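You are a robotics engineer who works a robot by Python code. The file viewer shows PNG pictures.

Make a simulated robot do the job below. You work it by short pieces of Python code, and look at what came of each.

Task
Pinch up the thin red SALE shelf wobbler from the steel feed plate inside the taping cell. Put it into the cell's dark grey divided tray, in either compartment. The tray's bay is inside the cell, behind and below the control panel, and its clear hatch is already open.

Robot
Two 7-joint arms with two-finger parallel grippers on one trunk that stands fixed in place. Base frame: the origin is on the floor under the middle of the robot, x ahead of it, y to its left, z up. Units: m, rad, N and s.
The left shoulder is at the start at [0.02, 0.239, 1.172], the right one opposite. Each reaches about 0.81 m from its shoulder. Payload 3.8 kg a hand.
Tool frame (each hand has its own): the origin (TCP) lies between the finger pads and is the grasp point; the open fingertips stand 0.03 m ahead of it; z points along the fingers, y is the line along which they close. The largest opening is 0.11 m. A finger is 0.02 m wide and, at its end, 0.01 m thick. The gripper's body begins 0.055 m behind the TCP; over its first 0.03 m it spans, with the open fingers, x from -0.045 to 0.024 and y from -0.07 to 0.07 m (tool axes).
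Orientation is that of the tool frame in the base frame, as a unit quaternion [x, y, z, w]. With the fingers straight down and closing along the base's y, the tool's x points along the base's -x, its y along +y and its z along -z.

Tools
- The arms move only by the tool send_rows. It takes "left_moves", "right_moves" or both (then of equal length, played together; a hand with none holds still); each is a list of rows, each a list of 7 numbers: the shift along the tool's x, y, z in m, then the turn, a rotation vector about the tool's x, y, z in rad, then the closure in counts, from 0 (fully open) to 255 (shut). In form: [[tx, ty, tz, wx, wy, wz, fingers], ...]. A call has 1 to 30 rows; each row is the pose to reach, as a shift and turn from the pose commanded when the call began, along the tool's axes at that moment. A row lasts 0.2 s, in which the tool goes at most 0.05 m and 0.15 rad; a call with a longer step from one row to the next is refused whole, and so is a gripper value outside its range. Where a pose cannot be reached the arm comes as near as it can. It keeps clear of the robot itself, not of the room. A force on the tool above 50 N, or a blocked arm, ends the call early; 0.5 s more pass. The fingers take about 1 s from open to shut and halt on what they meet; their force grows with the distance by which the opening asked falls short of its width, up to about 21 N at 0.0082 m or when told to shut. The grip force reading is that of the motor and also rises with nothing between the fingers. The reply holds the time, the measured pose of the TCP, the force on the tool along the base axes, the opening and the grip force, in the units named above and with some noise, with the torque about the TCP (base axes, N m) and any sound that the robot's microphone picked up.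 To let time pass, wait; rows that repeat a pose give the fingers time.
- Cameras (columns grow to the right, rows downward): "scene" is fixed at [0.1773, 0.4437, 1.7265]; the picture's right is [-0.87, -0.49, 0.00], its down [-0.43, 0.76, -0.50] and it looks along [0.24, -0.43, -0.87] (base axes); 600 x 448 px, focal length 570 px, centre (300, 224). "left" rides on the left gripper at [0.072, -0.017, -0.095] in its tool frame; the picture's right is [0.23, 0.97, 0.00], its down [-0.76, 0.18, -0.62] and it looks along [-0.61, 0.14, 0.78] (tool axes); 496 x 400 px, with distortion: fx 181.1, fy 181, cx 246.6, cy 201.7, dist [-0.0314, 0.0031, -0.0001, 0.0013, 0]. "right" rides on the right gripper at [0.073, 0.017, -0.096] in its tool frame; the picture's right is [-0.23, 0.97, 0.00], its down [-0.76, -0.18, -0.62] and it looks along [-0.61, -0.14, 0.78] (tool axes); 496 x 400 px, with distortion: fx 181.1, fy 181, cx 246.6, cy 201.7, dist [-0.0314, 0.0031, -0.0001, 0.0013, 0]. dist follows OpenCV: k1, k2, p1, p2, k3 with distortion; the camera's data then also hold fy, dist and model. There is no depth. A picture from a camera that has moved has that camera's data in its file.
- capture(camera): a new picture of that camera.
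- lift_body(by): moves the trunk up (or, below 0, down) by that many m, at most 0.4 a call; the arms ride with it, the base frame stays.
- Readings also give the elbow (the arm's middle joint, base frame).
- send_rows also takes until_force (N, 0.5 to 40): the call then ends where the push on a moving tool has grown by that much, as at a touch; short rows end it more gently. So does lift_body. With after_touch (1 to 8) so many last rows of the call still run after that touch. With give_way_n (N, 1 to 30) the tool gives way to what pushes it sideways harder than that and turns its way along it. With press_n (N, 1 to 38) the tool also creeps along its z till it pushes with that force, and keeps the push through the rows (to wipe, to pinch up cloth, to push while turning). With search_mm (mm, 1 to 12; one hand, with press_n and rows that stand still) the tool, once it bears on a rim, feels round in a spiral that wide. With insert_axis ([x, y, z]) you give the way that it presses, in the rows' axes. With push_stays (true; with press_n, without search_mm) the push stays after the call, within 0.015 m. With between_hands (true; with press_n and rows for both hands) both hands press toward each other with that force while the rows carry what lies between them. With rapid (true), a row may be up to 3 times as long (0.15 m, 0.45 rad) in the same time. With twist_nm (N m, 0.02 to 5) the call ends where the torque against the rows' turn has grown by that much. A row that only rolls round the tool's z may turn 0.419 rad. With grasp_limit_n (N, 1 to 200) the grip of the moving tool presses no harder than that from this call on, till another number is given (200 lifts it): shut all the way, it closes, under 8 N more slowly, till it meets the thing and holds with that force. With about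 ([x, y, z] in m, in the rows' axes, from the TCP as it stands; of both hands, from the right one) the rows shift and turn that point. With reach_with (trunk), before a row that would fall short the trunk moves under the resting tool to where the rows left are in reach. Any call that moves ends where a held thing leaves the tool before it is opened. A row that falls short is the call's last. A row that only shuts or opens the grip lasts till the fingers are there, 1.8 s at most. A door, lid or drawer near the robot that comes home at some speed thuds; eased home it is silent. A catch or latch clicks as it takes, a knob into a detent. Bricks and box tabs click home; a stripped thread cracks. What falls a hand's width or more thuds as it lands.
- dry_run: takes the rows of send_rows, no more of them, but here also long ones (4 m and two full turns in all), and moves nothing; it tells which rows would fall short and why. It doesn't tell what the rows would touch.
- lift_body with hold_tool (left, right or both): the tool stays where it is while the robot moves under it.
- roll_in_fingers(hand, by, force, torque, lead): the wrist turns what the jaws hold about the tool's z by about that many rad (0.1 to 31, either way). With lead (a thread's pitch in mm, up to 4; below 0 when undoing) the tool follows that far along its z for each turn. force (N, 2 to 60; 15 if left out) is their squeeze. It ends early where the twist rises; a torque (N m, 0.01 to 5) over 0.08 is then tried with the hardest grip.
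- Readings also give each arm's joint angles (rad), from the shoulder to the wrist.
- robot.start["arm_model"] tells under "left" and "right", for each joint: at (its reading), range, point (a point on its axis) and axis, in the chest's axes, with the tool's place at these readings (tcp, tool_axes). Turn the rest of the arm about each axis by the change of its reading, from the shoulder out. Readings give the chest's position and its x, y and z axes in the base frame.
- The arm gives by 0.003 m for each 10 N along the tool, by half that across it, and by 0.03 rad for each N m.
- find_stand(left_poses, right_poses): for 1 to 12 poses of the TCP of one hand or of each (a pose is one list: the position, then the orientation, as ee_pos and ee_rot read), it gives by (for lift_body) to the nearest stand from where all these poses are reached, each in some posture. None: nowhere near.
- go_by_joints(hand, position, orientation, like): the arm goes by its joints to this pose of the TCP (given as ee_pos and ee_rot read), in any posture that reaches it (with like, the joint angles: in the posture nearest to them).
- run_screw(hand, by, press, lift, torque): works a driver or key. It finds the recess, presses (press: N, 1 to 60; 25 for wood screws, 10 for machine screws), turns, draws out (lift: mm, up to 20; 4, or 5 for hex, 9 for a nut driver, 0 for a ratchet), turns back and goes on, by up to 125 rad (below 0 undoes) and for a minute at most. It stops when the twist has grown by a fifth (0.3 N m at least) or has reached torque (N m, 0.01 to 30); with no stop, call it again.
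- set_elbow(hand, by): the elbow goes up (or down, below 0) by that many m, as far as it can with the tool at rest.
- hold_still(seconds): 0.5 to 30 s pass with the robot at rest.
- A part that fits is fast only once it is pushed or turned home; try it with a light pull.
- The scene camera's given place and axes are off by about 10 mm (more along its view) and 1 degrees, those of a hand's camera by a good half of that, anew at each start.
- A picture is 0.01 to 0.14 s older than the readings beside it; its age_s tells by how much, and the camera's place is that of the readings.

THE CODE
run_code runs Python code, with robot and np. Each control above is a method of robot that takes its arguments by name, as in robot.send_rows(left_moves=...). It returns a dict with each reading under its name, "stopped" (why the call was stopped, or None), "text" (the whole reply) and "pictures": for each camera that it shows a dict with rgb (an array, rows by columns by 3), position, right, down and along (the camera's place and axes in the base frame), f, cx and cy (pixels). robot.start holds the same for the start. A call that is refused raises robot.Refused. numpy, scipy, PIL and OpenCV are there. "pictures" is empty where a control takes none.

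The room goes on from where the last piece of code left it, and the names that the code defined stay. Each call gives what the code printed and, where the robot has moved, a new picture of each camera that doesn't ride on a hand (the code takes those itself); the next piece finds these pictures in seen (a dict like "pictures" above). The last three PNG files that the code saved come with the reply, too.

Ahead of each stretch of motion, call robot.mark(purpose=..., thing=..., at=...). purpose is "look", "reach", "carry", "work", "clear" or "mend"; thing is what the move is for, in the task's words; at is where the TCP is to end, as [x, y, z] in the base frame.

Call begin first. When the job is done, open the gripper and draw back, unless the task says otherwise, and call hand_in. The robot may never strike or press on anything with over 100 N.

Request:
begin()

```text
The code runs in /workdir/runs/start0.
t: 0.0
left_ee_pos: [0.4009, 0.3929, 1.0846]
left_ee_rot: [-0.002, 1.0, 0.0, -0.001]
left_contact_force: [-0.5, 0.1, -1.3]
left_torque: [-0.01, -0.02, -0.05]
left_gripper_width: 0.1102
left_grasp_force: 0.0
left_joint angles: [1.271, 1.175, -0.867, 1.843, 1.569, -2.011, 0.628]
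left_elbow: [0.1636, 0.5269, 1.149]
right_ee_pos: [0.33, -0.5594, 1.1134]
right_ee_rot: [0.001, 1.0, -0.001, 0.0]
right_contact_force: [0.1, 0.3, -0.3]
right_torque: [-0.02, 0.03, -0.02]
right_gripper_width: 0.1101
right_grasp_force: 0.0
right_joint angles: [0.169, 1.841, -0.035, 1.648, 1.848, -1.684, 0.068]
right_elbow: [0.0325, -0.5489, 1.2593]
trunk travel left (down, up): [-0.269, 0.301]
chest position: [-0.0006, 0.0012, 1.1717]
chest axes: [[1.0, 0.0, 0.0], [0.0, 1.0, 0.0], [0.0, 0.0, 1.0]]
at 0 s; pictures: scene
```

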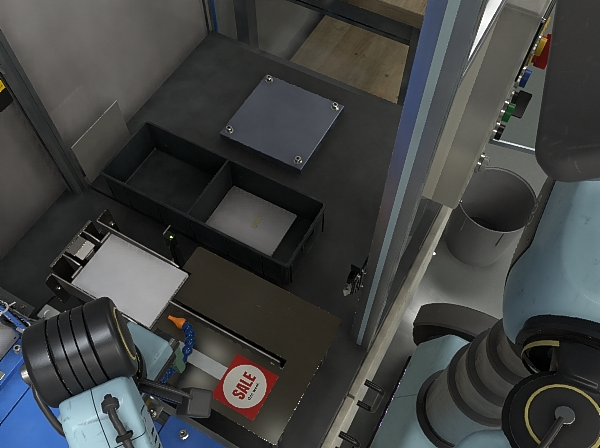

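```python
from PIL import Image
import cv2
print(robot.start.keys())
print(robot.start['arm_model'])
def save(p,name,s=2,crop=None):
    im=Image.fromarray(p['rgb'])
    if crop: im=im.crop(crop)
    im=im.resize((int(im.width*s),int(im.height*s)),Image.LANCZOS); im.save(name)
P={}
for c in ['scene','left','right']:
    r=robot.capture(camera=c)
    p=r['pictures'][c]; P[c]=p
    print({k:v for k,v in p.items() if k!='rgb'})
    save(p,c+'0.png')
```

```text
dict_keys(['stopped', 'text', 't', 'left_ee_pos', 'left_ee_rot', 'left_contact_force', 'left_torque', 'left_gripper_width', 'left_grasp_force', 'left_joint angles', 'left_elbow', 'right_ee_pos', 'right_ee_rot', 'right_contact_force', 'right_torque', 'right_gripper_width', 'right_grasp_force', 'right_joint angles', 'right_elbow', 'trunk travel left (down, up)', 'chest position', 'chest axes', 'pictures', 'arm_model'])
{'left': {'at': [1.27112, 1.17391, -0.86795, 1.84237, 1.56975, -2.0101, 0.62832], 'range': [[-1.15192, 2.96706], [-0.40143, 2.56563], [-2.56563, 2.56563], [0.03491, 2.51327], [-2.86234, 2.86234], [-2.00713, 2.00713], [-3.00197, 3.00197]], 'point': [[0.02, 0.1698, 0.0], [0.02, 0.2388, 0.0], [0.0557, 0.328, -0.011], [0.1646, 0.5274, -0.0247], [0.2517, 0.5007, 0.0159], [0.4, 0.3932, 0.1019], [0.4, 0.3932, 0.0469]], 'axis': [[0.0, -1.0, 0.0], [0.2951, 0.0, 0.9555], [-0.3693, -0.9223, 0.1141], [0.3443, -0.2498, -0.905], [-0.7324, 0.5315, -0.4254], [-0.587, -0.8096, -0.0009], [-0.0007, -0.0006, 1.0]], 'slides': [False, False, False, False, False, False, False], 'tcp': [0.4001, 0.3933, -0.0881], 'tool_axes': [[-1.0, -0.001, -0.0007], [-0.001, 1.0, 0.0006], [0.0007, 0.0006, -1.0]]}, 'right': {'at': [0.16912, 1.84132, -0.03508, 1.64829, 1.8483, -1.68477, 0.06737], 'range': [[-1.15192, 2.96706], [-0.40143, 2.56563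], [-2.56563, 2.56563], [0.03491, 2.51327], [-2.86234, 2.86234], [-2.00713, 2.00713], [-3.00197, 3.00197]], 'point': [[0.02, -0.1698, 0.0], [0.02, -0.2388, 0.0], [0.0156, -0.332, 0.0255], [0.0348, -0.5498, 0.0889], [0.1302, -0.572, 0.1079], [0.3308, -0.5588, 0.131], [0.3308, -0.5588, 0.076]], 'axis': [[0.0, -1.0, 0.0], [-0.9857, 0.0, -0.1683], [-0.045, -0.9636, 0.2635], [-0.1275, 0.2672, 0.9552], [0.9913, 0.0653, 0.1141], [0.0656, -0.9978, 0.001], [0.0005, -0.001, -1.0]], 'slides': [False, False, False, False, False, False, False], 'tcp': [0.3309, -0.559, -0.059], 'tool_axes': [[-1.0, 0.0018, -0.0005], [0.0018, 1.0, -0.001], [0.0005, -0.001, -1.0]]}}
{'position': array([0.1773, 0.4437, 1.7265]), 'right': array([-0.8706, -0.4919,  0.    ]), 'down': array([-0.4273,  0.7564, -0.4953]), 'along': array([ 0.2436, -0.4312, -0.8687]), 'f': 570.3, 'cx': 300.0, 'cy': 224.0, 'age_s': 0.103}
{'position': array([0.3282, 0.3776, 1.1806]), 'right': array([-0.2289,  0.9734, -0.0023]), 'down': array([0.7612, 0.1804, 0.6229]), 'along': array([ 0.6068,  0.1407, -0.7822]), 'f': 181.1, 'cx': 246.6, 'cy': 201.7, 'fy': 181.0, 'dist': array([-0.0314,  0.0031, -0.0001,  0.0013,  0.    ]), 'model': 'radial', 'age_s': 0.116}
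{'position': array([ 0.2584, -0.5416,  1.2078]), 'right': array([ 0.2297,  0.9732, -0.0014]), 'down': array([ 0.7595, -0.1784,  0.6256]), 'along': array([ 0.6086, -0.1448, -0.7801]), 'f': 181.1, 'cx': 246.6, 'cy': 201.7, 'fy': 181.0, 'dist': array([-0.0314,  0.0031, -0.0001,  0.0013,  0.    ]), 'model': 'radial', 'age_s': 0.094}
at 0 s; pictures: scene0.png, left0.png, right0.png
```

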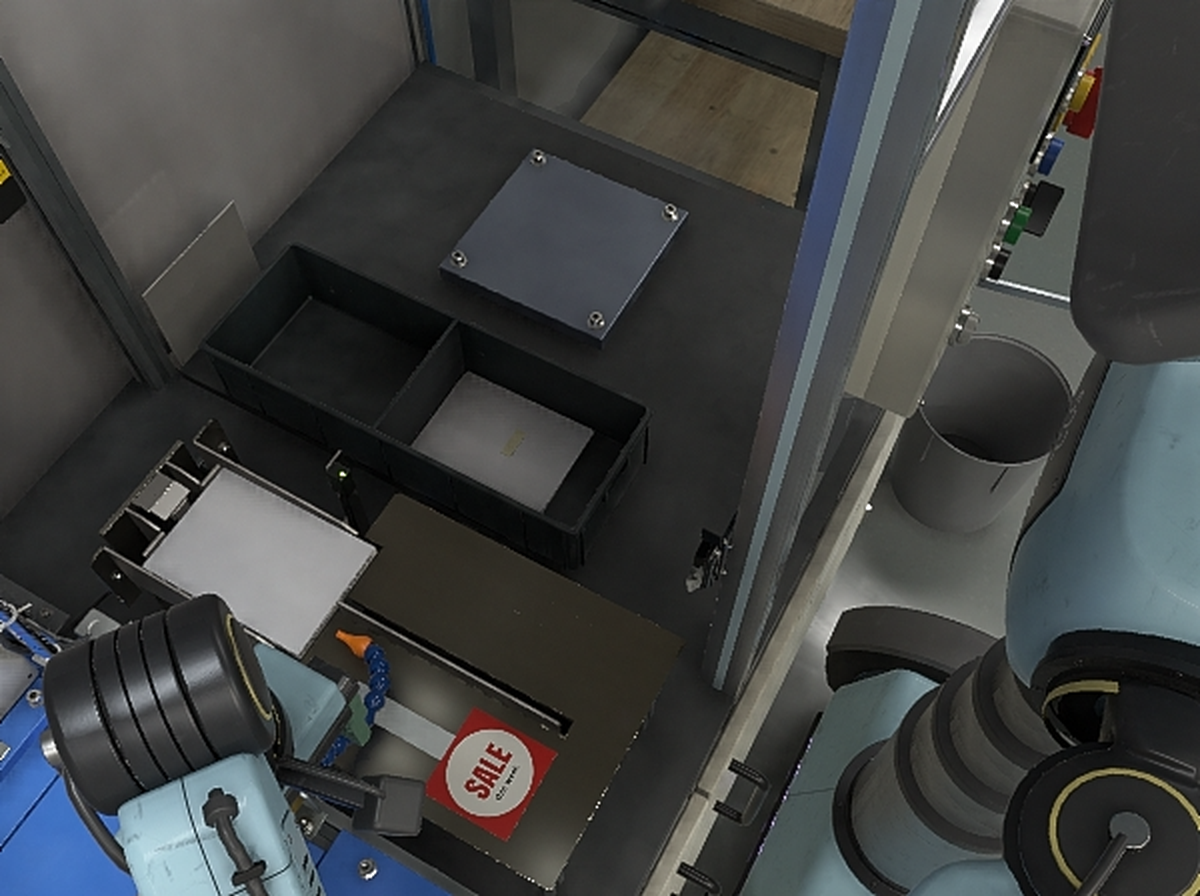

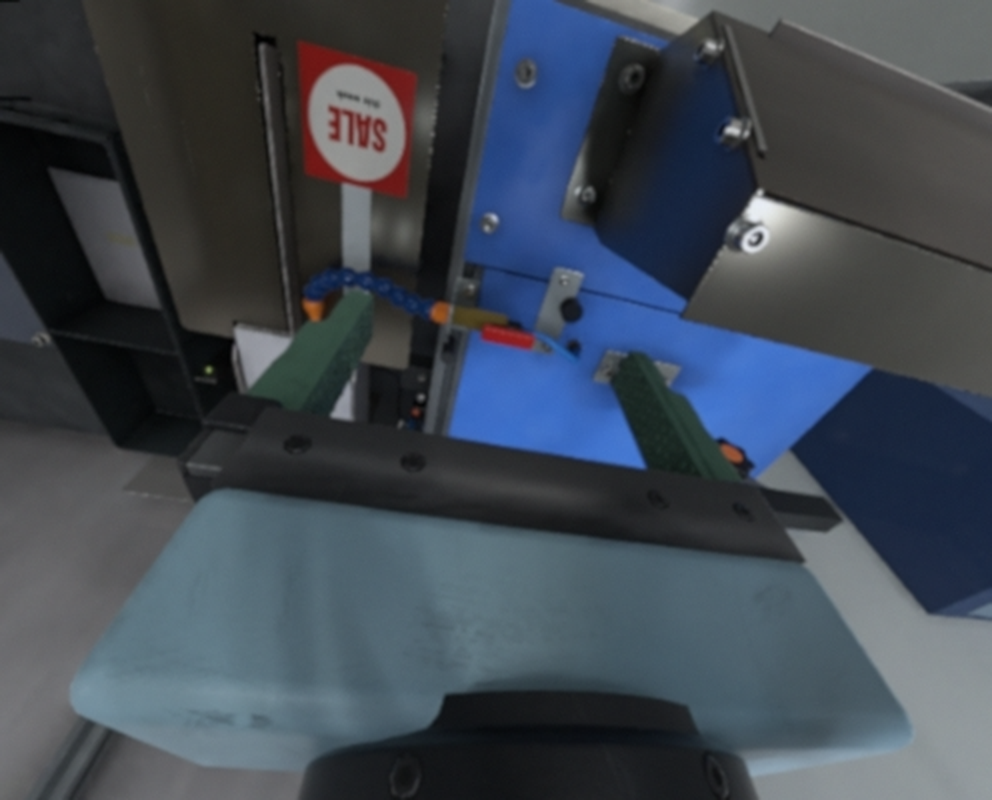

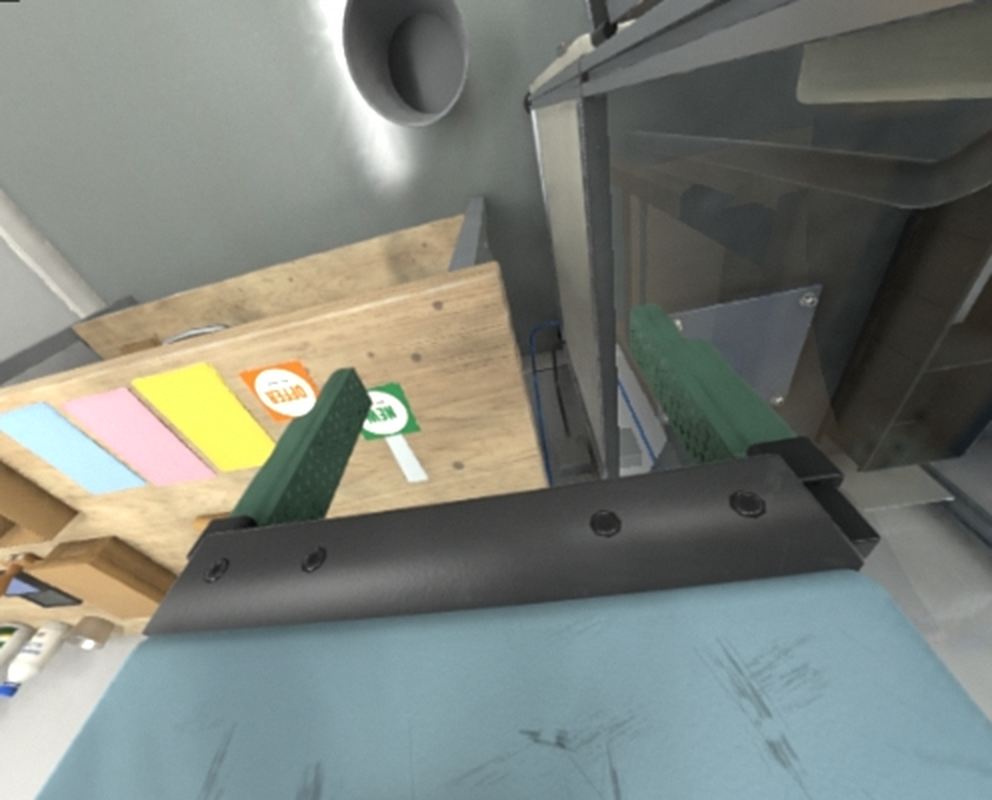

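```python
def ray(p,u,v):
    if 'dist' in p:
        K=np.array([[p['f'],0,p['cx']],[0,p.get('fy',p['f']),p['cy']],[0,0,1]])
        x,y=cv2.undistortPoints(np.array([[[u,v]]],float),K,np.array(p['dist'],float))[0,0]
    else:
        x,y=(u-p['cx'])/p['f'],(v-p['cy'])/p['f']
    d=x*np.array(p['right'])+y*np.array(p['down'])+np.array(p['along'])
    return np.array(p['position']),d/np.linalg.norm(d)
def onz(p,u,v,z):
    o,d=ray(p,u,v); return o+d*(z-o[2])/d[2]
def tri(*obs):
    A=np.zeros((3,3));b=np.zeros(3);R=[]
    for p,u,v in obs:
        o,d=ray(p,u,v);M=np.eye(3)-np.outer(d,d);A+=M;b+=M@o;R.append((o,M))
    X=np.linalg.solve(A,b)
    return X,[round(float(np.linalg.norm(M@(X-o))),4) for o,M in R]
def proj(p,X):
    d=np.array(X)-p['position'];x=d@p['right']/(d@p['along']);y=d@p['down']/(d@p['along'])
    if 'dist' in p:
        k1,k2,p1,p2,k3=p['dist'];r2=x*x+y*y;f=1+k1*r2+k2*r2*r2
        x,y=x*f+2*p1*x*y+p2*(r2+2*x*x),y*f+p1*(r2+2*y*y)+2*p2*x*y
    return np.array([p['cx']+p['f']*x,p['cy']+p.get('fy',p['f'])*y])
np.set_printoptions(precision=4,suppress=True)
save(P['scene'],'a.png',6,(140,290,320,448))
save(P['left'],'b.png',6,(100,0,280,200))
save(P['scene'],'c.png',4,(60,90,380,330))
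S=P['scene'];L=P['left']
for s,l in [((476,708),(303,176)),((557,755),(298,42)),((507,841),(416,73)),((427,790),(407,197))]:
    print(tri((S,s[0]/2,s[1]/2),(L,l[0]/2,l[1]/2)))
```

```text
(array([0.3725, 0.2796, 0.9458]), [0.0036, 0.0036])
(array([0.3136, 0.2686, 0.9076]), [0.0059, 0.0059])
(array([0.3144, 0.3318, 0.8862]), [0.0066, 0.0066])
(array([0.3695, 0.3412, 0.951 ]), [0.0048, 0.0048])
at 0 s; pictures: a.png, b.png, c.png
```

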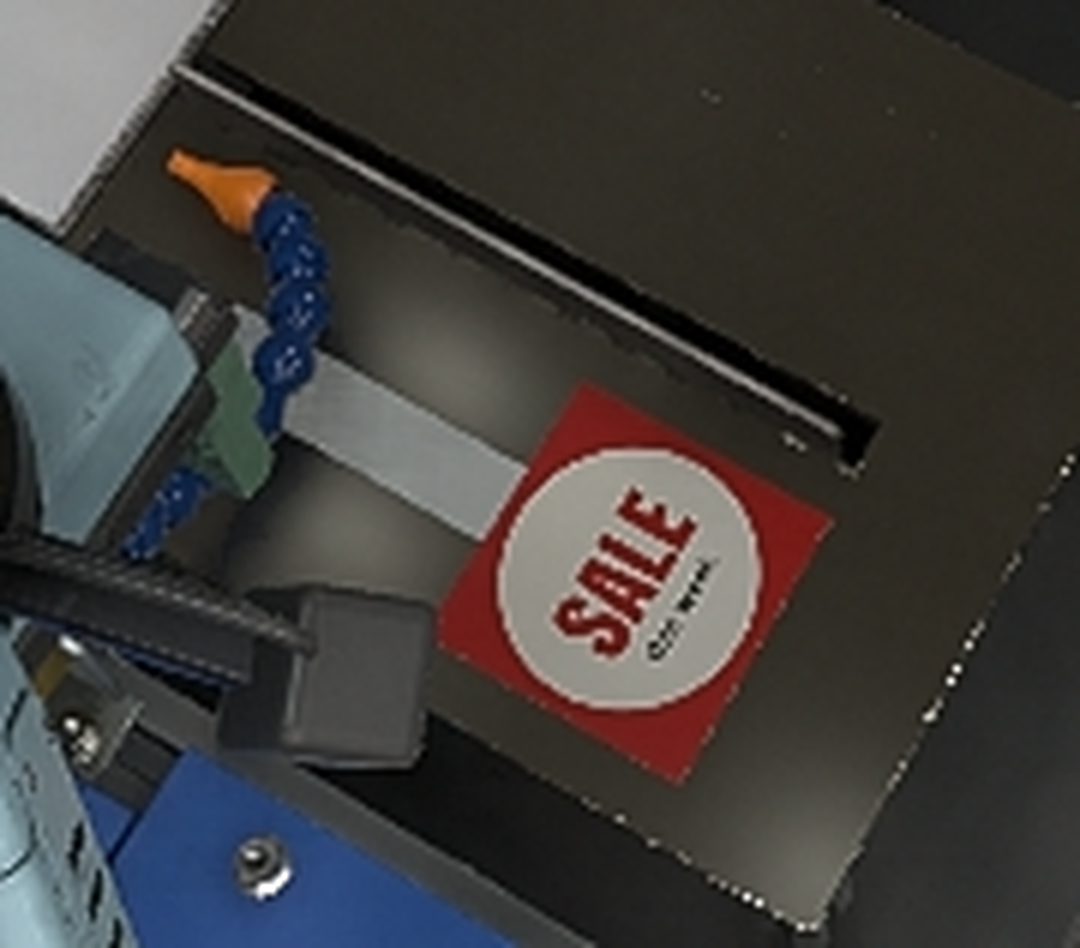

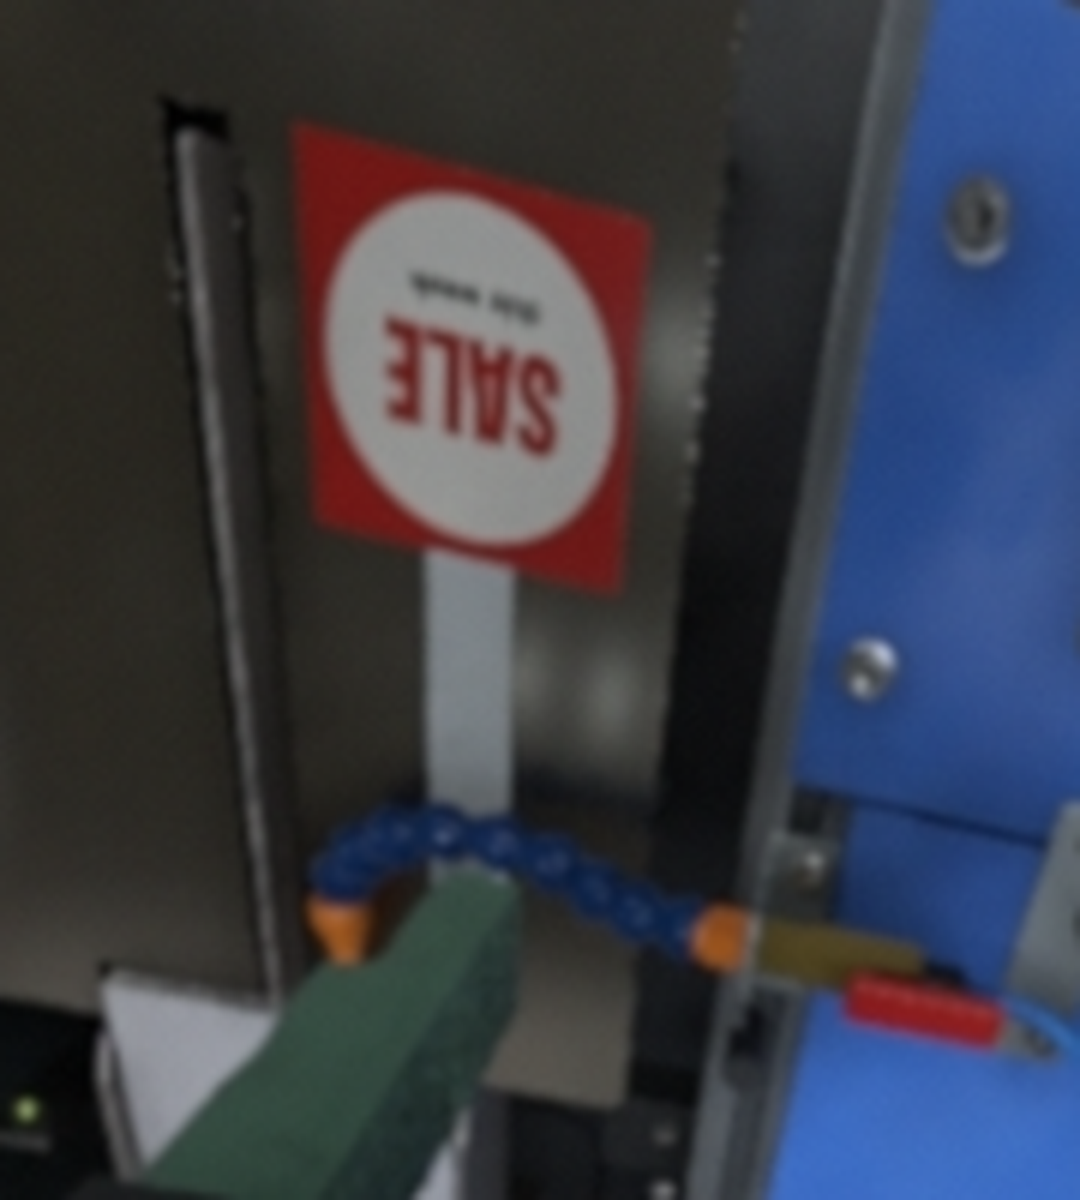

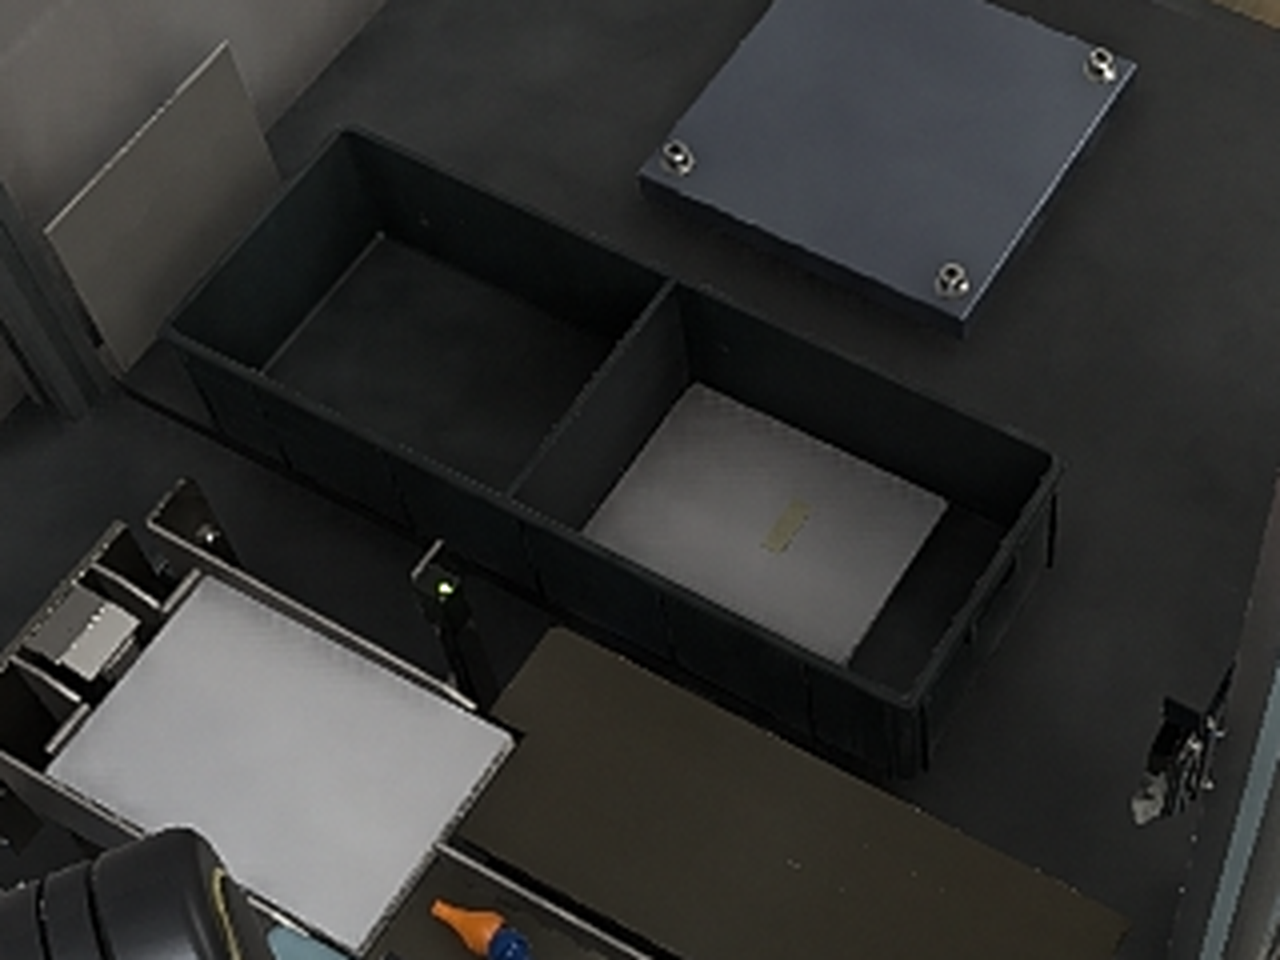

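```python
sp=[(140+x/6-.5+.0,290+y/6-.5) for x,y in [(585,381),(836,522),(681,785),(432,634)]]
lp=[(100+x/6-.5,y/6-.5) for x,y in [(313,521),(292,120),(654,219),(620,598)]]
for z in [0.86,0.88,0.9,0.92,0.94,0.96]:
    a=np.array([onz(S,*q,z) for q in sp]);b=np.array([onz(L,*q,z) for q in lp])
    print(z,a.mean(0),b.mean(0),np.linalg.norm(a-np.roll(a,1,0),axis=1),np.linalg.norm(b-np.roll(b,1,0),axis=1))
# other matches
def sc6(x,y): return (S,140+x/6-.5,290+y/6-.5)
def sc4(x,y): return (S,60+x/4-.5,90+y/4-.5)
def l6(x,y): return (L,100+x/6-.5,y/6-.5)
def l2(x,y): return (L,x/2-.5,y/2-.5)
def s2(x,y): return (S,x/2-.5,y/2-.5)
def r2(x,y): return (P['right'],x/2-.5,y/2-.5)
print('led',tri(sc4(445,588),l6(27,1110)))
print('bolt',tri(sc6(262,866),l6(977,218)),tri(sc6(262,866),l6(868,670)))
print('tray near corner',tri(sc4(915,703),l2(112,135)))
print('tray divider near',tri(sc4(512,497),l2(180,352)))
print('tray divider far',tri(sc4(672,282),l2(50,332)))
print('tape',tri(sc4(787,527),l2(120,240)))
print('paper corner',tri(sc4(948,503),l2(48,168)))
print('nozzle',tri(sc6(250,200),l6(340,915)))
for s in [(538,157),(671,211),(596,319),(459,258)]:
    for r in [(809,299),(778,400),(678,324)]:
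        print(s,r,tri(s2(*s),r2(*r)))
print(tri(s2(459,258),l2(41,340)))
```

```text
0.86 [0.3544 0.2983 0.86  ] [0.353 0.282 0.86 ] [0.0729 0.0749 0.0737 0.073 ] [0.0782 0.0767 0.078  0.0777]
0.88 [0.3503 0.3016 0.88  ] [0.3515 0.2879 0.88  ] [0.0712 0.0732 0.072  0.0713] [0.0734 0.072  0.0731 0.0728]
0.9 [0.3462 0.305  0.9   ] [0.3499 0.2939 0.9   ] [0.0696 0.0714 0.0703 0.0697] [0.0685 0.0672 0.0683 0.068 ]
0.92 [0.3421 0.3084 0.92  ] [0.3484 0.2999 0.92  ] [0.0679 0.0697 0.0686 0.068 ] [0.0636 0.0624 0.0634 0.0631]
0.94 [0.338  0.3117 0.94  ] [0.3468 0.3058 0.94  ] [0.0662 0.068  0.0669 0.0663] [0.0587 0.0576 0.0585 0.0583]
0.96 [0.3339 0.3151 0.96  ] [0.3453 0.3118 0.96  ] [0.0645 0.0662 0.0652 0.0646] [0.0538 0.0528 0.0537 0.0535]
led (array([0.5831, 0.1513, 0.8886]), [0.0064, 0.0064])
bolt (array([0.3265, 0.3969, 1.1165]), [0.0172, 0.0172]) (array([0.4206, 0.3936, 0.7481]), [0.0035, 0.0035])
tray near corner (array([0.4017, 0.0846, 0.8389]), [0.0019, 0.0019])
tray divider near (array([0.6116, 0.0796, 0.8331]), [0.0058, 0.0058])
tray divider far (array([ 0.61  , -0.0512,  0.8417]), [0.005, 0.005])
tape (array([0.513 , 0.0123, 0.786 ]), [0.0034, 0.0034])
paper corner (array([ 0.4559, -0.0394,  0.7802]), [0.0021, 0.0021])
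nozzle (array([0.4642, 0.2769, 0.9349]), [0.005, 0.005])
(538, 157) (809, 299) (array([ 0.5641, -0.2287,  0.8505]), [0.0764, 0.0764])
(538, 157) (778, 400) (array([ 0.6339, -0.2513,  0.8504]), [0.0155, 0.0155])
(538, 157) (678, 324) (array([ 0.6323, -0.3256,  0.7306]), [0.0735, 0.0735])
(671, 211) (809, 299) (array([ 0.4847, -0.257 ,  0.8542]), [0.0104, 0.0104])
(671, 211) (778, 400) (array([ 0.5319, -0.2791,  0.8734]), [0.044, 0.044])
(671, 211) (678, 324) (array([ 0.5341, -0.3465,  0.7502]), [0.0005, 0.0005])
(596, 319) (809, 299) (array([ 0.5345, -0.1762,  0.75  ]), [0.0011, 0.0011])
(596, 319) (778, 400) (array([ 0.591 , -0.2035,  0.7804]), [0.0705, 0.0705])
(596, 319) (678, 324) (array([ 0.6071, -0.2811,  0.5971]), [0.0175, 0.0175])
(459, 258) (809, 299) (array([ 0.6219, -0.1489,  0.7483]), [0.0728, 0.0728])
(459, 258) (778, 400) (array([ 0.7075, -0.1756,  0.75  ]), [0.0035, 0.0035])
(459, 258) (678, 324) (array([ 0.7214, -0.26  ,  0.5731]), [0.0684, 0.0684])
(array([ 0.6879, -0.1639,  0.7678]), [0.0061, 0.0061])
at 0 s; pictures: none, as the robot has not moved
```

```python
def avg(cam,n=6):
    ps=[robot.capture(camera=cam)['pictures'][cam] for i in range(n)]
    p=dict(ps[0]); p['rgb']=np.mean([q['rgb'] for q in ps],0).astype(np.uint8)
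    for k in ['position','right','down','along']: p[k]=np.mean([q[k] for q in ps],0)
    return p
def saveg(p,name,s=2,crop=None,g=0.6):
    q=dict(p); q['rgb']=(255*(p['rgb']/255.)**g).astype(np.uint8); save(q,name,s,crop)
S=avg('scene');L=avg('left');R_=avg('right')
saveg(S,'a.png',3,(260,0,600,448))
saveg(L,'b.png',3,(0,0,496,300))
saveg(R_,'c.png',4,(240,0,496,300))
for n,q,z in [('post base',(720,690),.73),('post base l',(704,684),.73),('post base r',(730,695),.73),('far corner',(420,65),.73),('back post',(150,385),.73)]:
    print(n,onz(*s2(*q),z))
for n,q in [('plate c1',(400,493)),('c2',(683,639)),('c3',(553,890)),('slot end',(568,728))]:
    print(n,onz(*s2(*q),.893))
```

```text
post base [0.2413 0.1133 0.73  ]
post base l [0.2563 0.1154 0.73  ]
post base r [0.2314 0.113  0.73  ]
far corner [ 0.9235 -0.4191  0.73  ]
back post [0.9023 0.1129 0.73  ]
plate c1 [0.5346 0.1477 0.893 ]
c2 [0.2735 0.1453 0.893 ]
c3 [0.2677 0.3509 0.893 ]
slot end [0.3156 0.2484 0.893 ]
at 0 s; pictures: a.png, b.png, c.png
```

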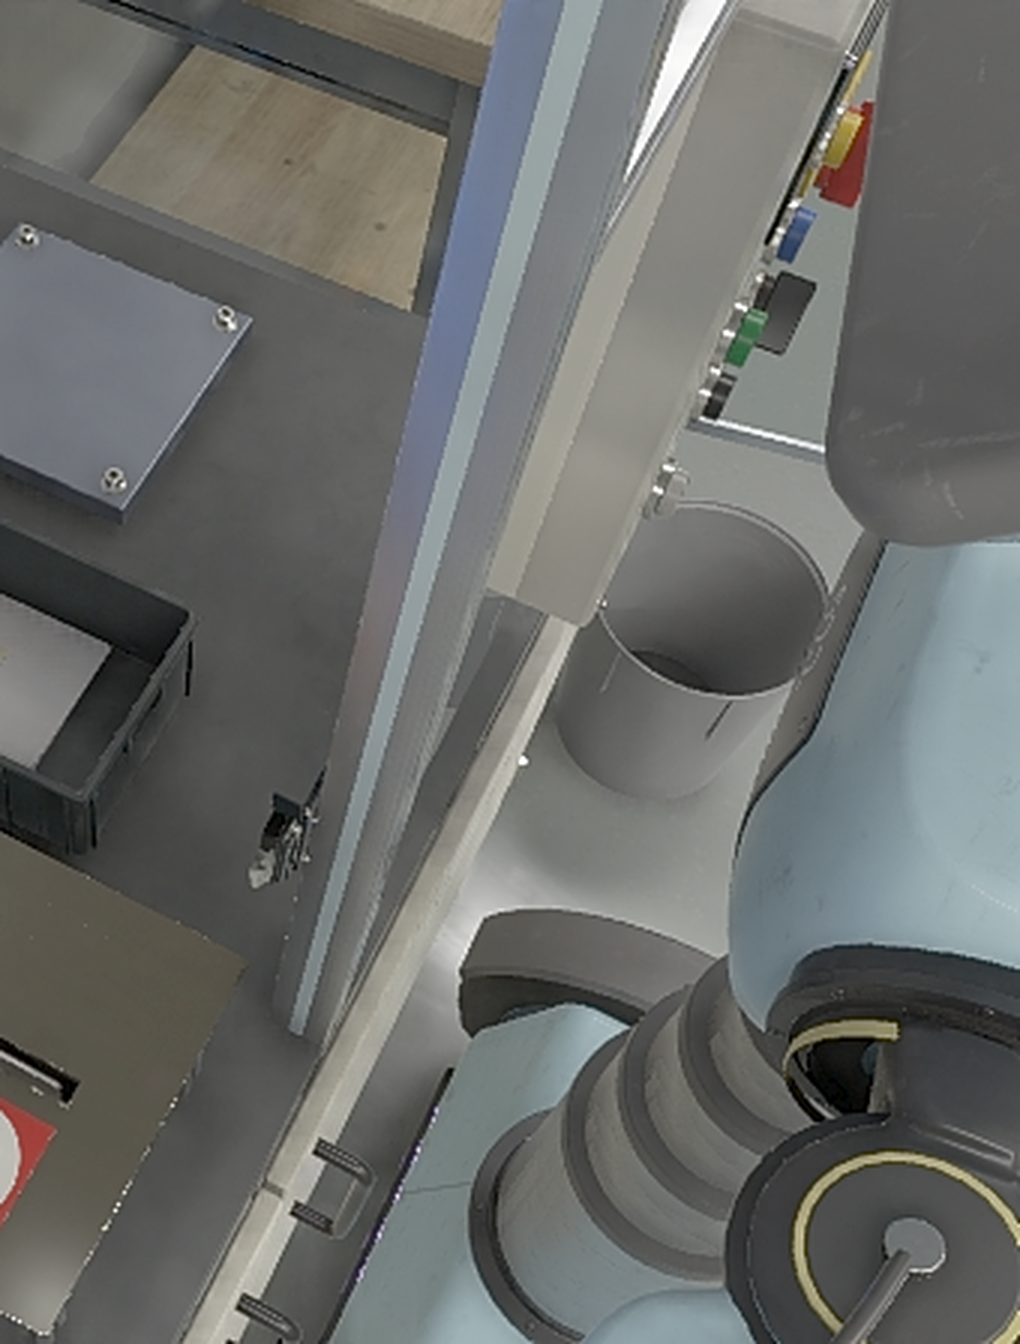

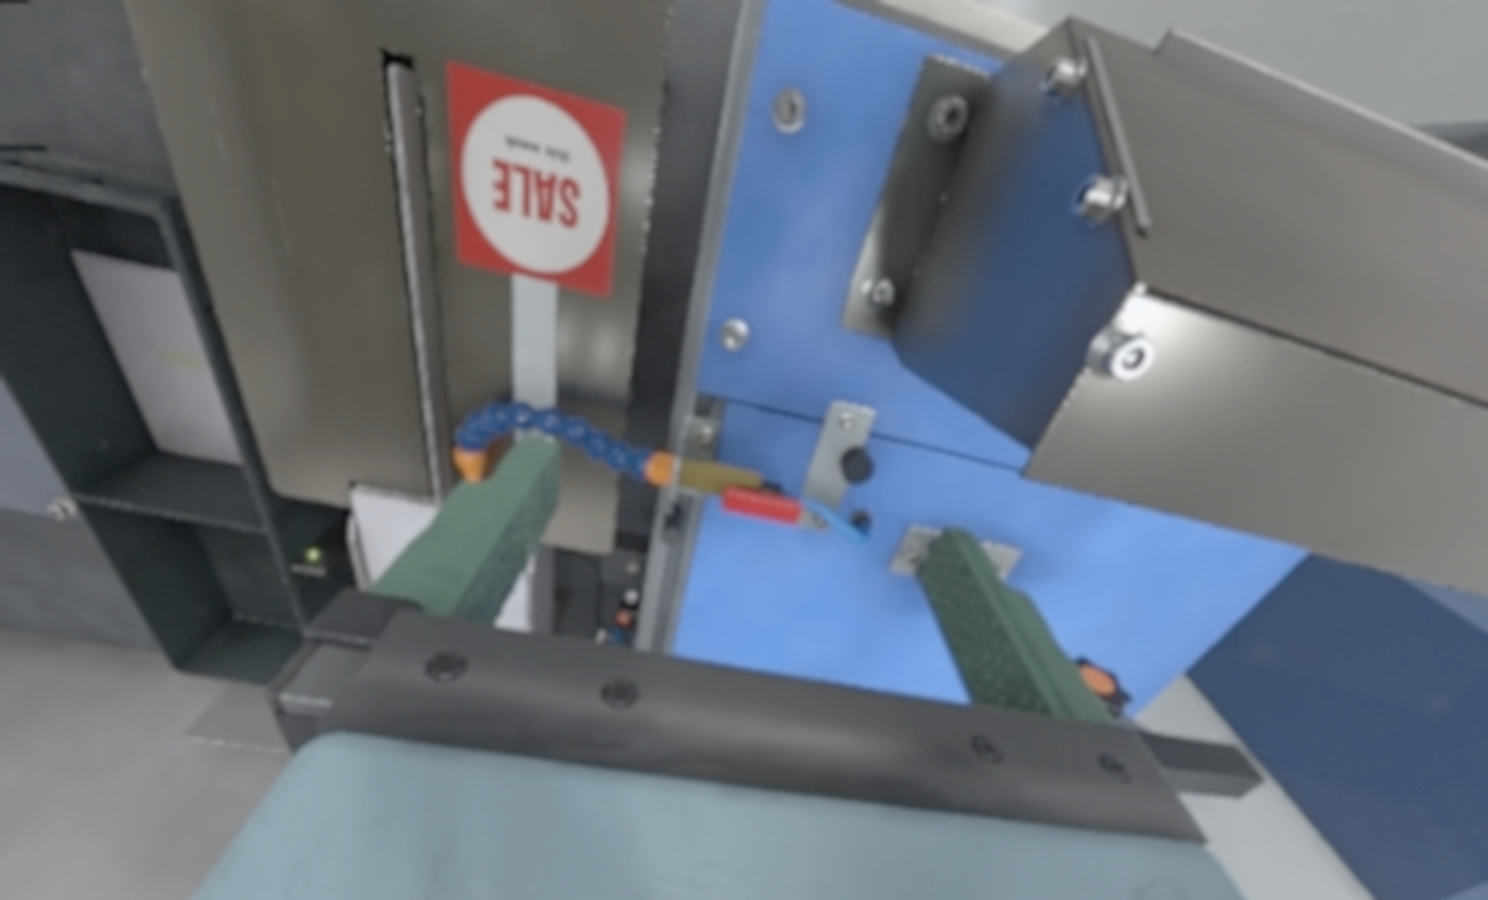

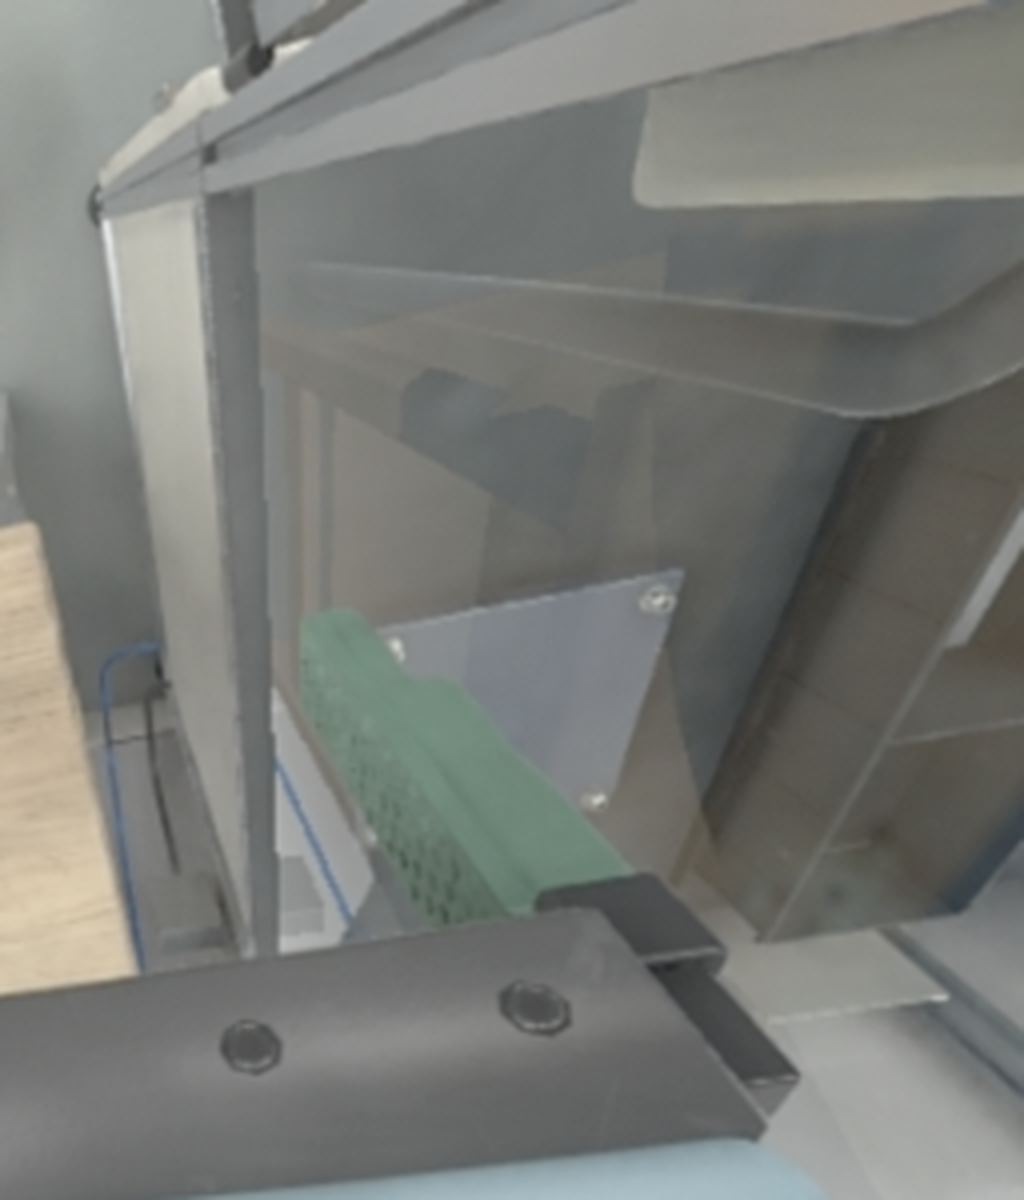

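```python
from scipy.spatial.transform import Rotation as Ro, Slerp
st=robot.capture(camera='left')
print(st['text'])
cmd={'p':np.array([0.4001,0.3933,1.0840]),'R':Ro.from_quat([0,1,0,0]),'g':0}
def rows_to(wps,Rs=None,gs=None):
    out=[]
    for i,w in enumerate(wps):
        d=cmd['R'].inv().apply(np.array(w)-cmd['p'])
        rv=(cmd['R'].inv()*Rs[i]).as_rotvec() if Rs is not None else np.zeros(3)
        out.append([*map(float,d),*map(float,rv),float(gs[i] if gs is not None else cmd['g'])])
    return out
r=robot.dry_run(left_moves=rows_to([[.39,.30,1.04],[.397,.30,.925],[.39,.3,1.0],[.40,.15,1.0],[.51,.02,.95],[.51,.02,.82]]))
print(r)
for z in [.893]:
    print([onz(*sc6(*q),z) for q in [(525,468),(483,540),(240,305)]])
    print([onz(*l6(*q),z) for q in [(425,550),(515,570),(430,880),(510,880)]])
    print('rail',[onz(*l6(*q),z) for q in [(185,135),(275,990),(165,100),(228,115)]])
    print('rail',[onz(*sc6(*q),z) for q in [(838,437),(180,70),(878,425),(850,468)]])
```

```text
taken
{'stopped': None, 'text': 'every row is in reach', 'every row is in reach': '', 'pictures': {}}
[array([0.385 , 0.2944, 0.893 ]), array([0.3842, 0.3142, 0.893 ]), array([0.4699, 0.295 , 0.893 ])]
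[array([0.3853, 0.2817, 0.893 ]), array([0.3849, 0.3023, 0.893 ]), array([0.4662, 0.2817, 0.893 ]), array([0.4613, 0.3033, 0.893 ])]
rail [array([0.3225, 0.2363, 0.893 ]), array([0.5108, 0.2359, 0.893 ]), array([0.3181, 0.2331, 0.893 ]), array([0.3178, 0.2449, 0.893 ])]
rail [array([0.3221, 0.25  , 0.893 ]), array([0.5202, 0.251 , 0.893 ]), array([0.315 , 0.2426, 0.893 ]), array([0.3156, 0.2552, 0.893 ])]
at 0 s; pictures: scene
```

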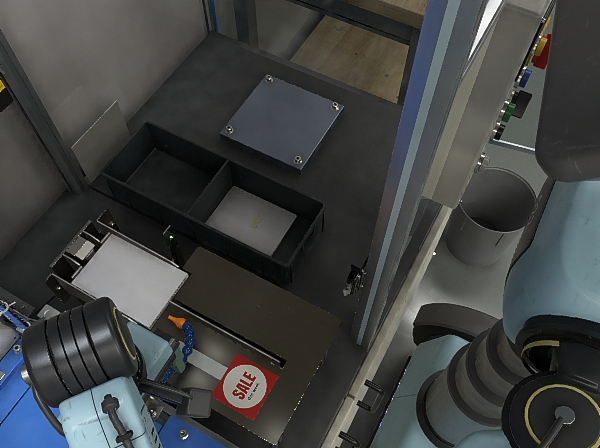

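```python
def ease(n): 
    t=np.arange(1,n+1)/n; return 3*t**2-2*t**3
def gcount(w): return 255*(1-w/0.11)
def go(p,n,g=None,R=None,lin=False,**kw):
    s=np.arange(1,n+1)/n if lin else ease(n)
    p=np.array(p,float); g=cmd['g'] if g is None else g; R=cmd['R'] if R is None else R
    rv=(cmd['R'].inv()*R).as_rotvec()
    rows=rows_to([cmd['p']+(p-cmd['p'])*a for a in s],[cmd['R']*Ro.from_rotvec(rv*a) for a in s],[cmd['g']+(g-cmd['g'])*a for a in s])
    r=robot.send_rows(left_moves=rows,**kw)
    cmd.update(p=p,R=R,g=g)
    if r['stopped']: cmd['p']=np.array(r['left_ee_pos'])
    show(r); return r
def show(r):
    print('stopped:',r['stopped']); print('\n'.join(l for l in r['text'].split('\n') if not l.startswith('right_')))
robot.mark(purpose='reach',thing='red SALE shelf wobbler',at=[0.372,0.296,0.923])
r=go([0.372,0.296,1.015],7,g=gcount(0.086))
L1=avg('left'); print(L1['position'])
saveg(L1,'a.png',3,(0,0,496,320),0.7)
```

```text
stopped: None
t: 1.8
left_ee_pos: [0.3716, 0.296, 1.0159]
left_ee_rot: [0.0, 1.0, 0.0, 0.001]
left_contact_force: [0.5, -1.1, 0.1]
left_torque: [-0.01, 0.02, 0.04]
left_gripper_width: 0.0868
left_grasp_force: 0.1
left_joint angles: [1.227, 1.105, -1.049, 2.115, 1.545, -1.827, 0.969]
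left_elbow: [0.183, 0.5152, 1.1271]
left joints allow a turn about the tool's z of: [3.84, -1.92]
trunk travel left (down, up): [-0.269, 0.301]
chest position: [0.0002, 0.001, 1.1722]
chest axes: [[1.0, 0.0, 0.0], [0.0, 1.0, 0.0], [0.0, 0.0, 1.0]]
[0.3001 0.2789 1.1106]
at 2 s; pictures: scene, a.png
```

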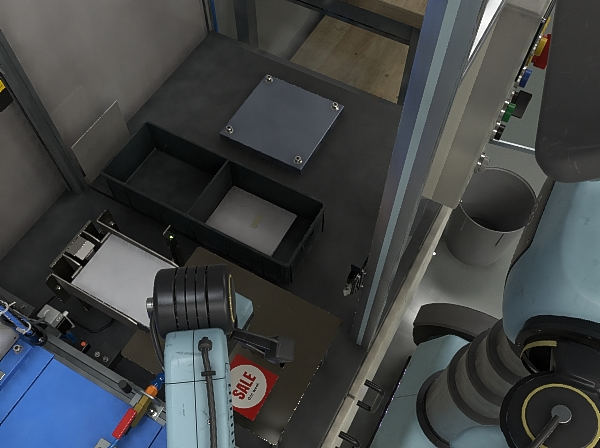

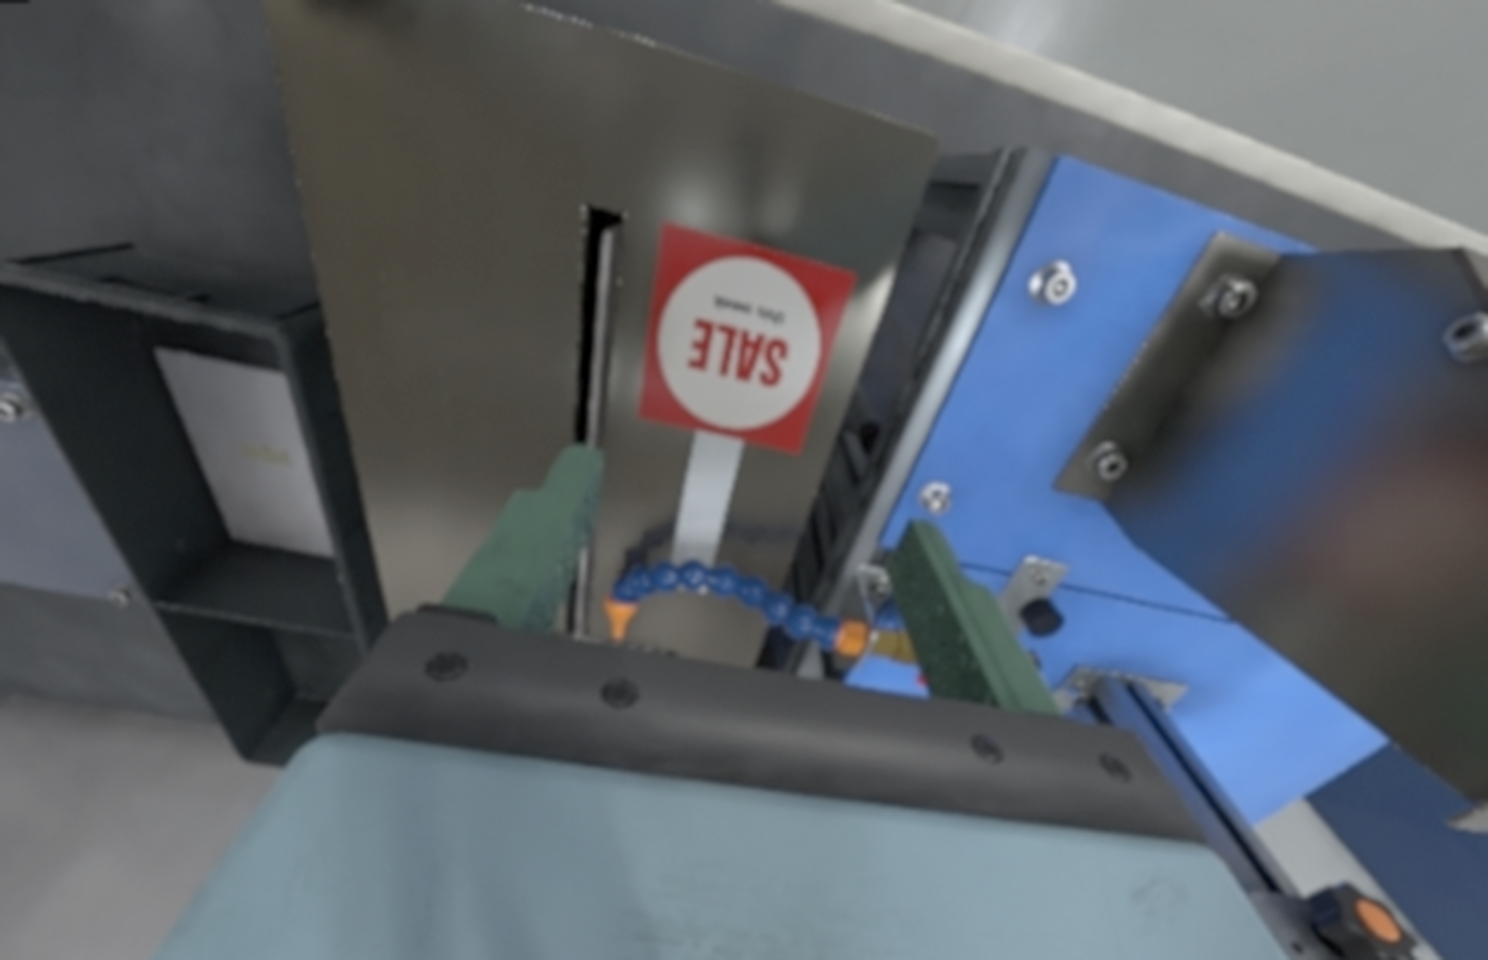

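```python
def a3(x,y): return (L,x/3-.5,y/3-.5)
def b3(x,y): return (L1,x/3-.5,y/3-.5)
M={'w1':((457,261),(639,415)),'w2':((446,60),(663,222)),'w3':((627,110),(858,273)),'w4':((610,299),(801,455)),
'neck1':((512,275),(695,430)),'neck2':((557,285),(745,440)),
'railend':((393,67),(605,231)),'slot1':((383,51),(586,205)),'slot2':((414,58),(624,214)),
'hosetop':((522,418),(697,575)),'nozz':((470,455),(620,605)),'hosebase':((660,468),(852,636)),
'bolt':((789,109),(1053,285)),'bolt2':((734,335),(935,497)),'colbolt':((1065,78),(1470,335)),'colcorner':((1072,17),(1462,248)),
'colcorner2':((1025,477),(1448,822)),
'traynear':((168,203),(280,325)),'div_n':((270,528),(358,637)),'div_f':((75,498),(155,604)),'tape':((181,359),(267,455)),'paper':((72,251),(153,346)),'paper2':((155,449),(230,540))}
for k,(a,b) in M.items(): print(k,tri(a3(*a),b3(*b)))
saveg(L1,'a.png',7,(170,55,330,225),0.8)
```

```text
w1 (array([0.3851, 0.2562, 0.8912]), [0.0003, 0.0003])
w2 (array([0.3169, 0.2567, 0.8933]), [0.001, 0.001])
w3 (array([0.3164, 0.3258, 0.8876]), [0.0009, 0.0009])
w4 (array([0.3864, 0.3259, 0.8893]), [0.0004, 0.0004])
neck1 (array([0.3865, 0.2798, 0.8884]), [0.0003, 0.0003])
neck2 (array([0.3858, 0.301 , 0.8891]), [0.0001, 0.0001])
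railend (array([0.3231, 0.2394, 0.8997]), [0.0008, 0.0008])
slot1 (array([0.3187, 0.2301, 0.8873]), [0.0006, 0.0006])
slot2 (array([0.3183, 0.2432, 0.8898]), [0.0005, 0.0005])
hosetop (array([0.4441, 0.2921, 0.9115]), [0.0008, 0.0008])
nozz (array([0.4769, 0.2596, 0.9011]), [0.0005, 0.0005])
hosebase (array([0.4462, 0.364 , 0.9312]), [0.0002, 0.0002])
bolt (array([0.3027, 0.3892, 0.9   ]), [0.0009, 0.0009])
bolt2 (array([0.3874, 0.3866, 0.8977]), [0.0009, 0.0009])
colbolt (array([0.2842, 0.4608, 0.9693]), [0.0013, 0.0013])
colcorner (array([0.2668, 0.4635, 0.9484]), [0.0011, 0.0011])
colcorner2 (array([0.3719, 0.4632, 1.0491]), [0.001, 0.001])
traynear (array([0.4021, 0.0774, 0.8308]), [0.0007, 0.0007])
div_n (array([0.608 , 0.0751, 0.8314]), [0.0006, 0.0006])
div_f (array([ 0.6128, -0.0638,  0.8303]), [0.0016, 0.0016])
tape (array([ 0.5157, -0.0012,  0.7686]), [0.0012, 0.0012])
paper (array([ 0.459 , -0.0588,  0.7597]), [0.0008, 0.0008])
paper2 (array([ 0.6005, -0.0554,  0.7638]), [0.0013, 0.0013])
at 2 s; pictures: a.png
```

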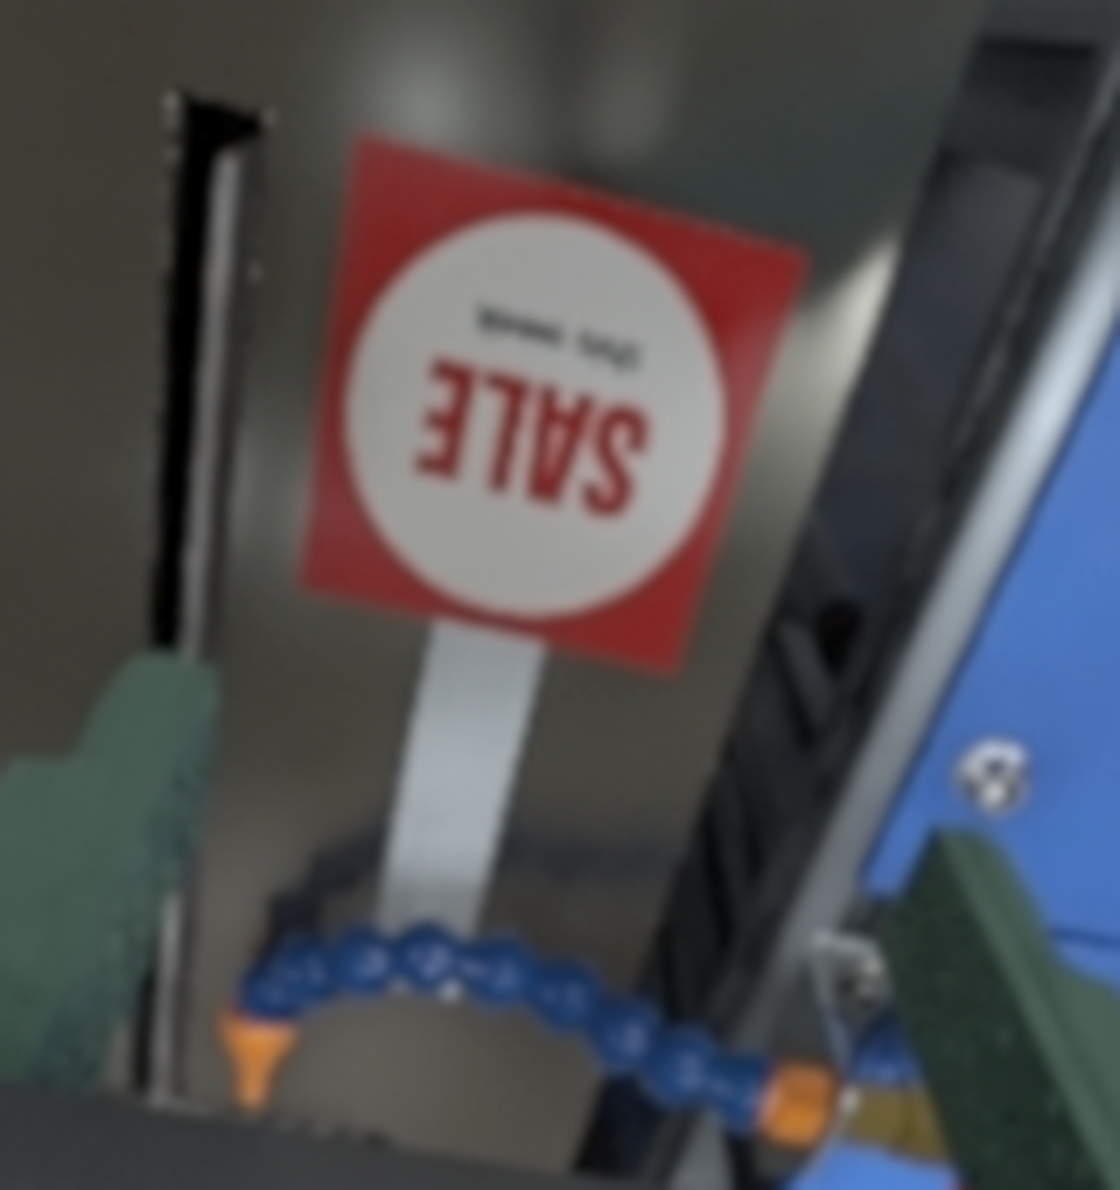

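```python
def overlay(p,pts,name,s,crop,g=0.7):
    im=(255*(p['rgb']/255.)**g).astype(np.uint8)
    im=np.array(Image.fromarray(im).crop(crop).resize(((crop[2]-crop[0])*s,(crop[3]-crop[1])*s),Image.LANCZOS))
    for X in pts:
        u,v=proj(p,X); cv2.circle(im,(int((u+.5-crop[0])*s),int((v+.5-crop[1])*s)),3,(255,255,0),-1)
    Image.fromarray(im).save(name)
def tips(tcp,w):
    return [np.array(tcp)+[dx,sg*(w/2+dy),-.03] for dx in(-.01,.01) for sg in(-1,1) for dy in (0,.01)]
overlay(L1,tips([0.372,0.296,1.0155],.0864),'a.png',7,(140,120,360,250))
overlay(L,tips([0.4002,0.3933,1.0845],.11),'b.png',6,(120,120,380,250))
S1=avg('scene'); saveg(S1,'c.png',4,(0,230,340,448))
```

```text
at 2 s; pictures: a.png, b.png, c.png
```

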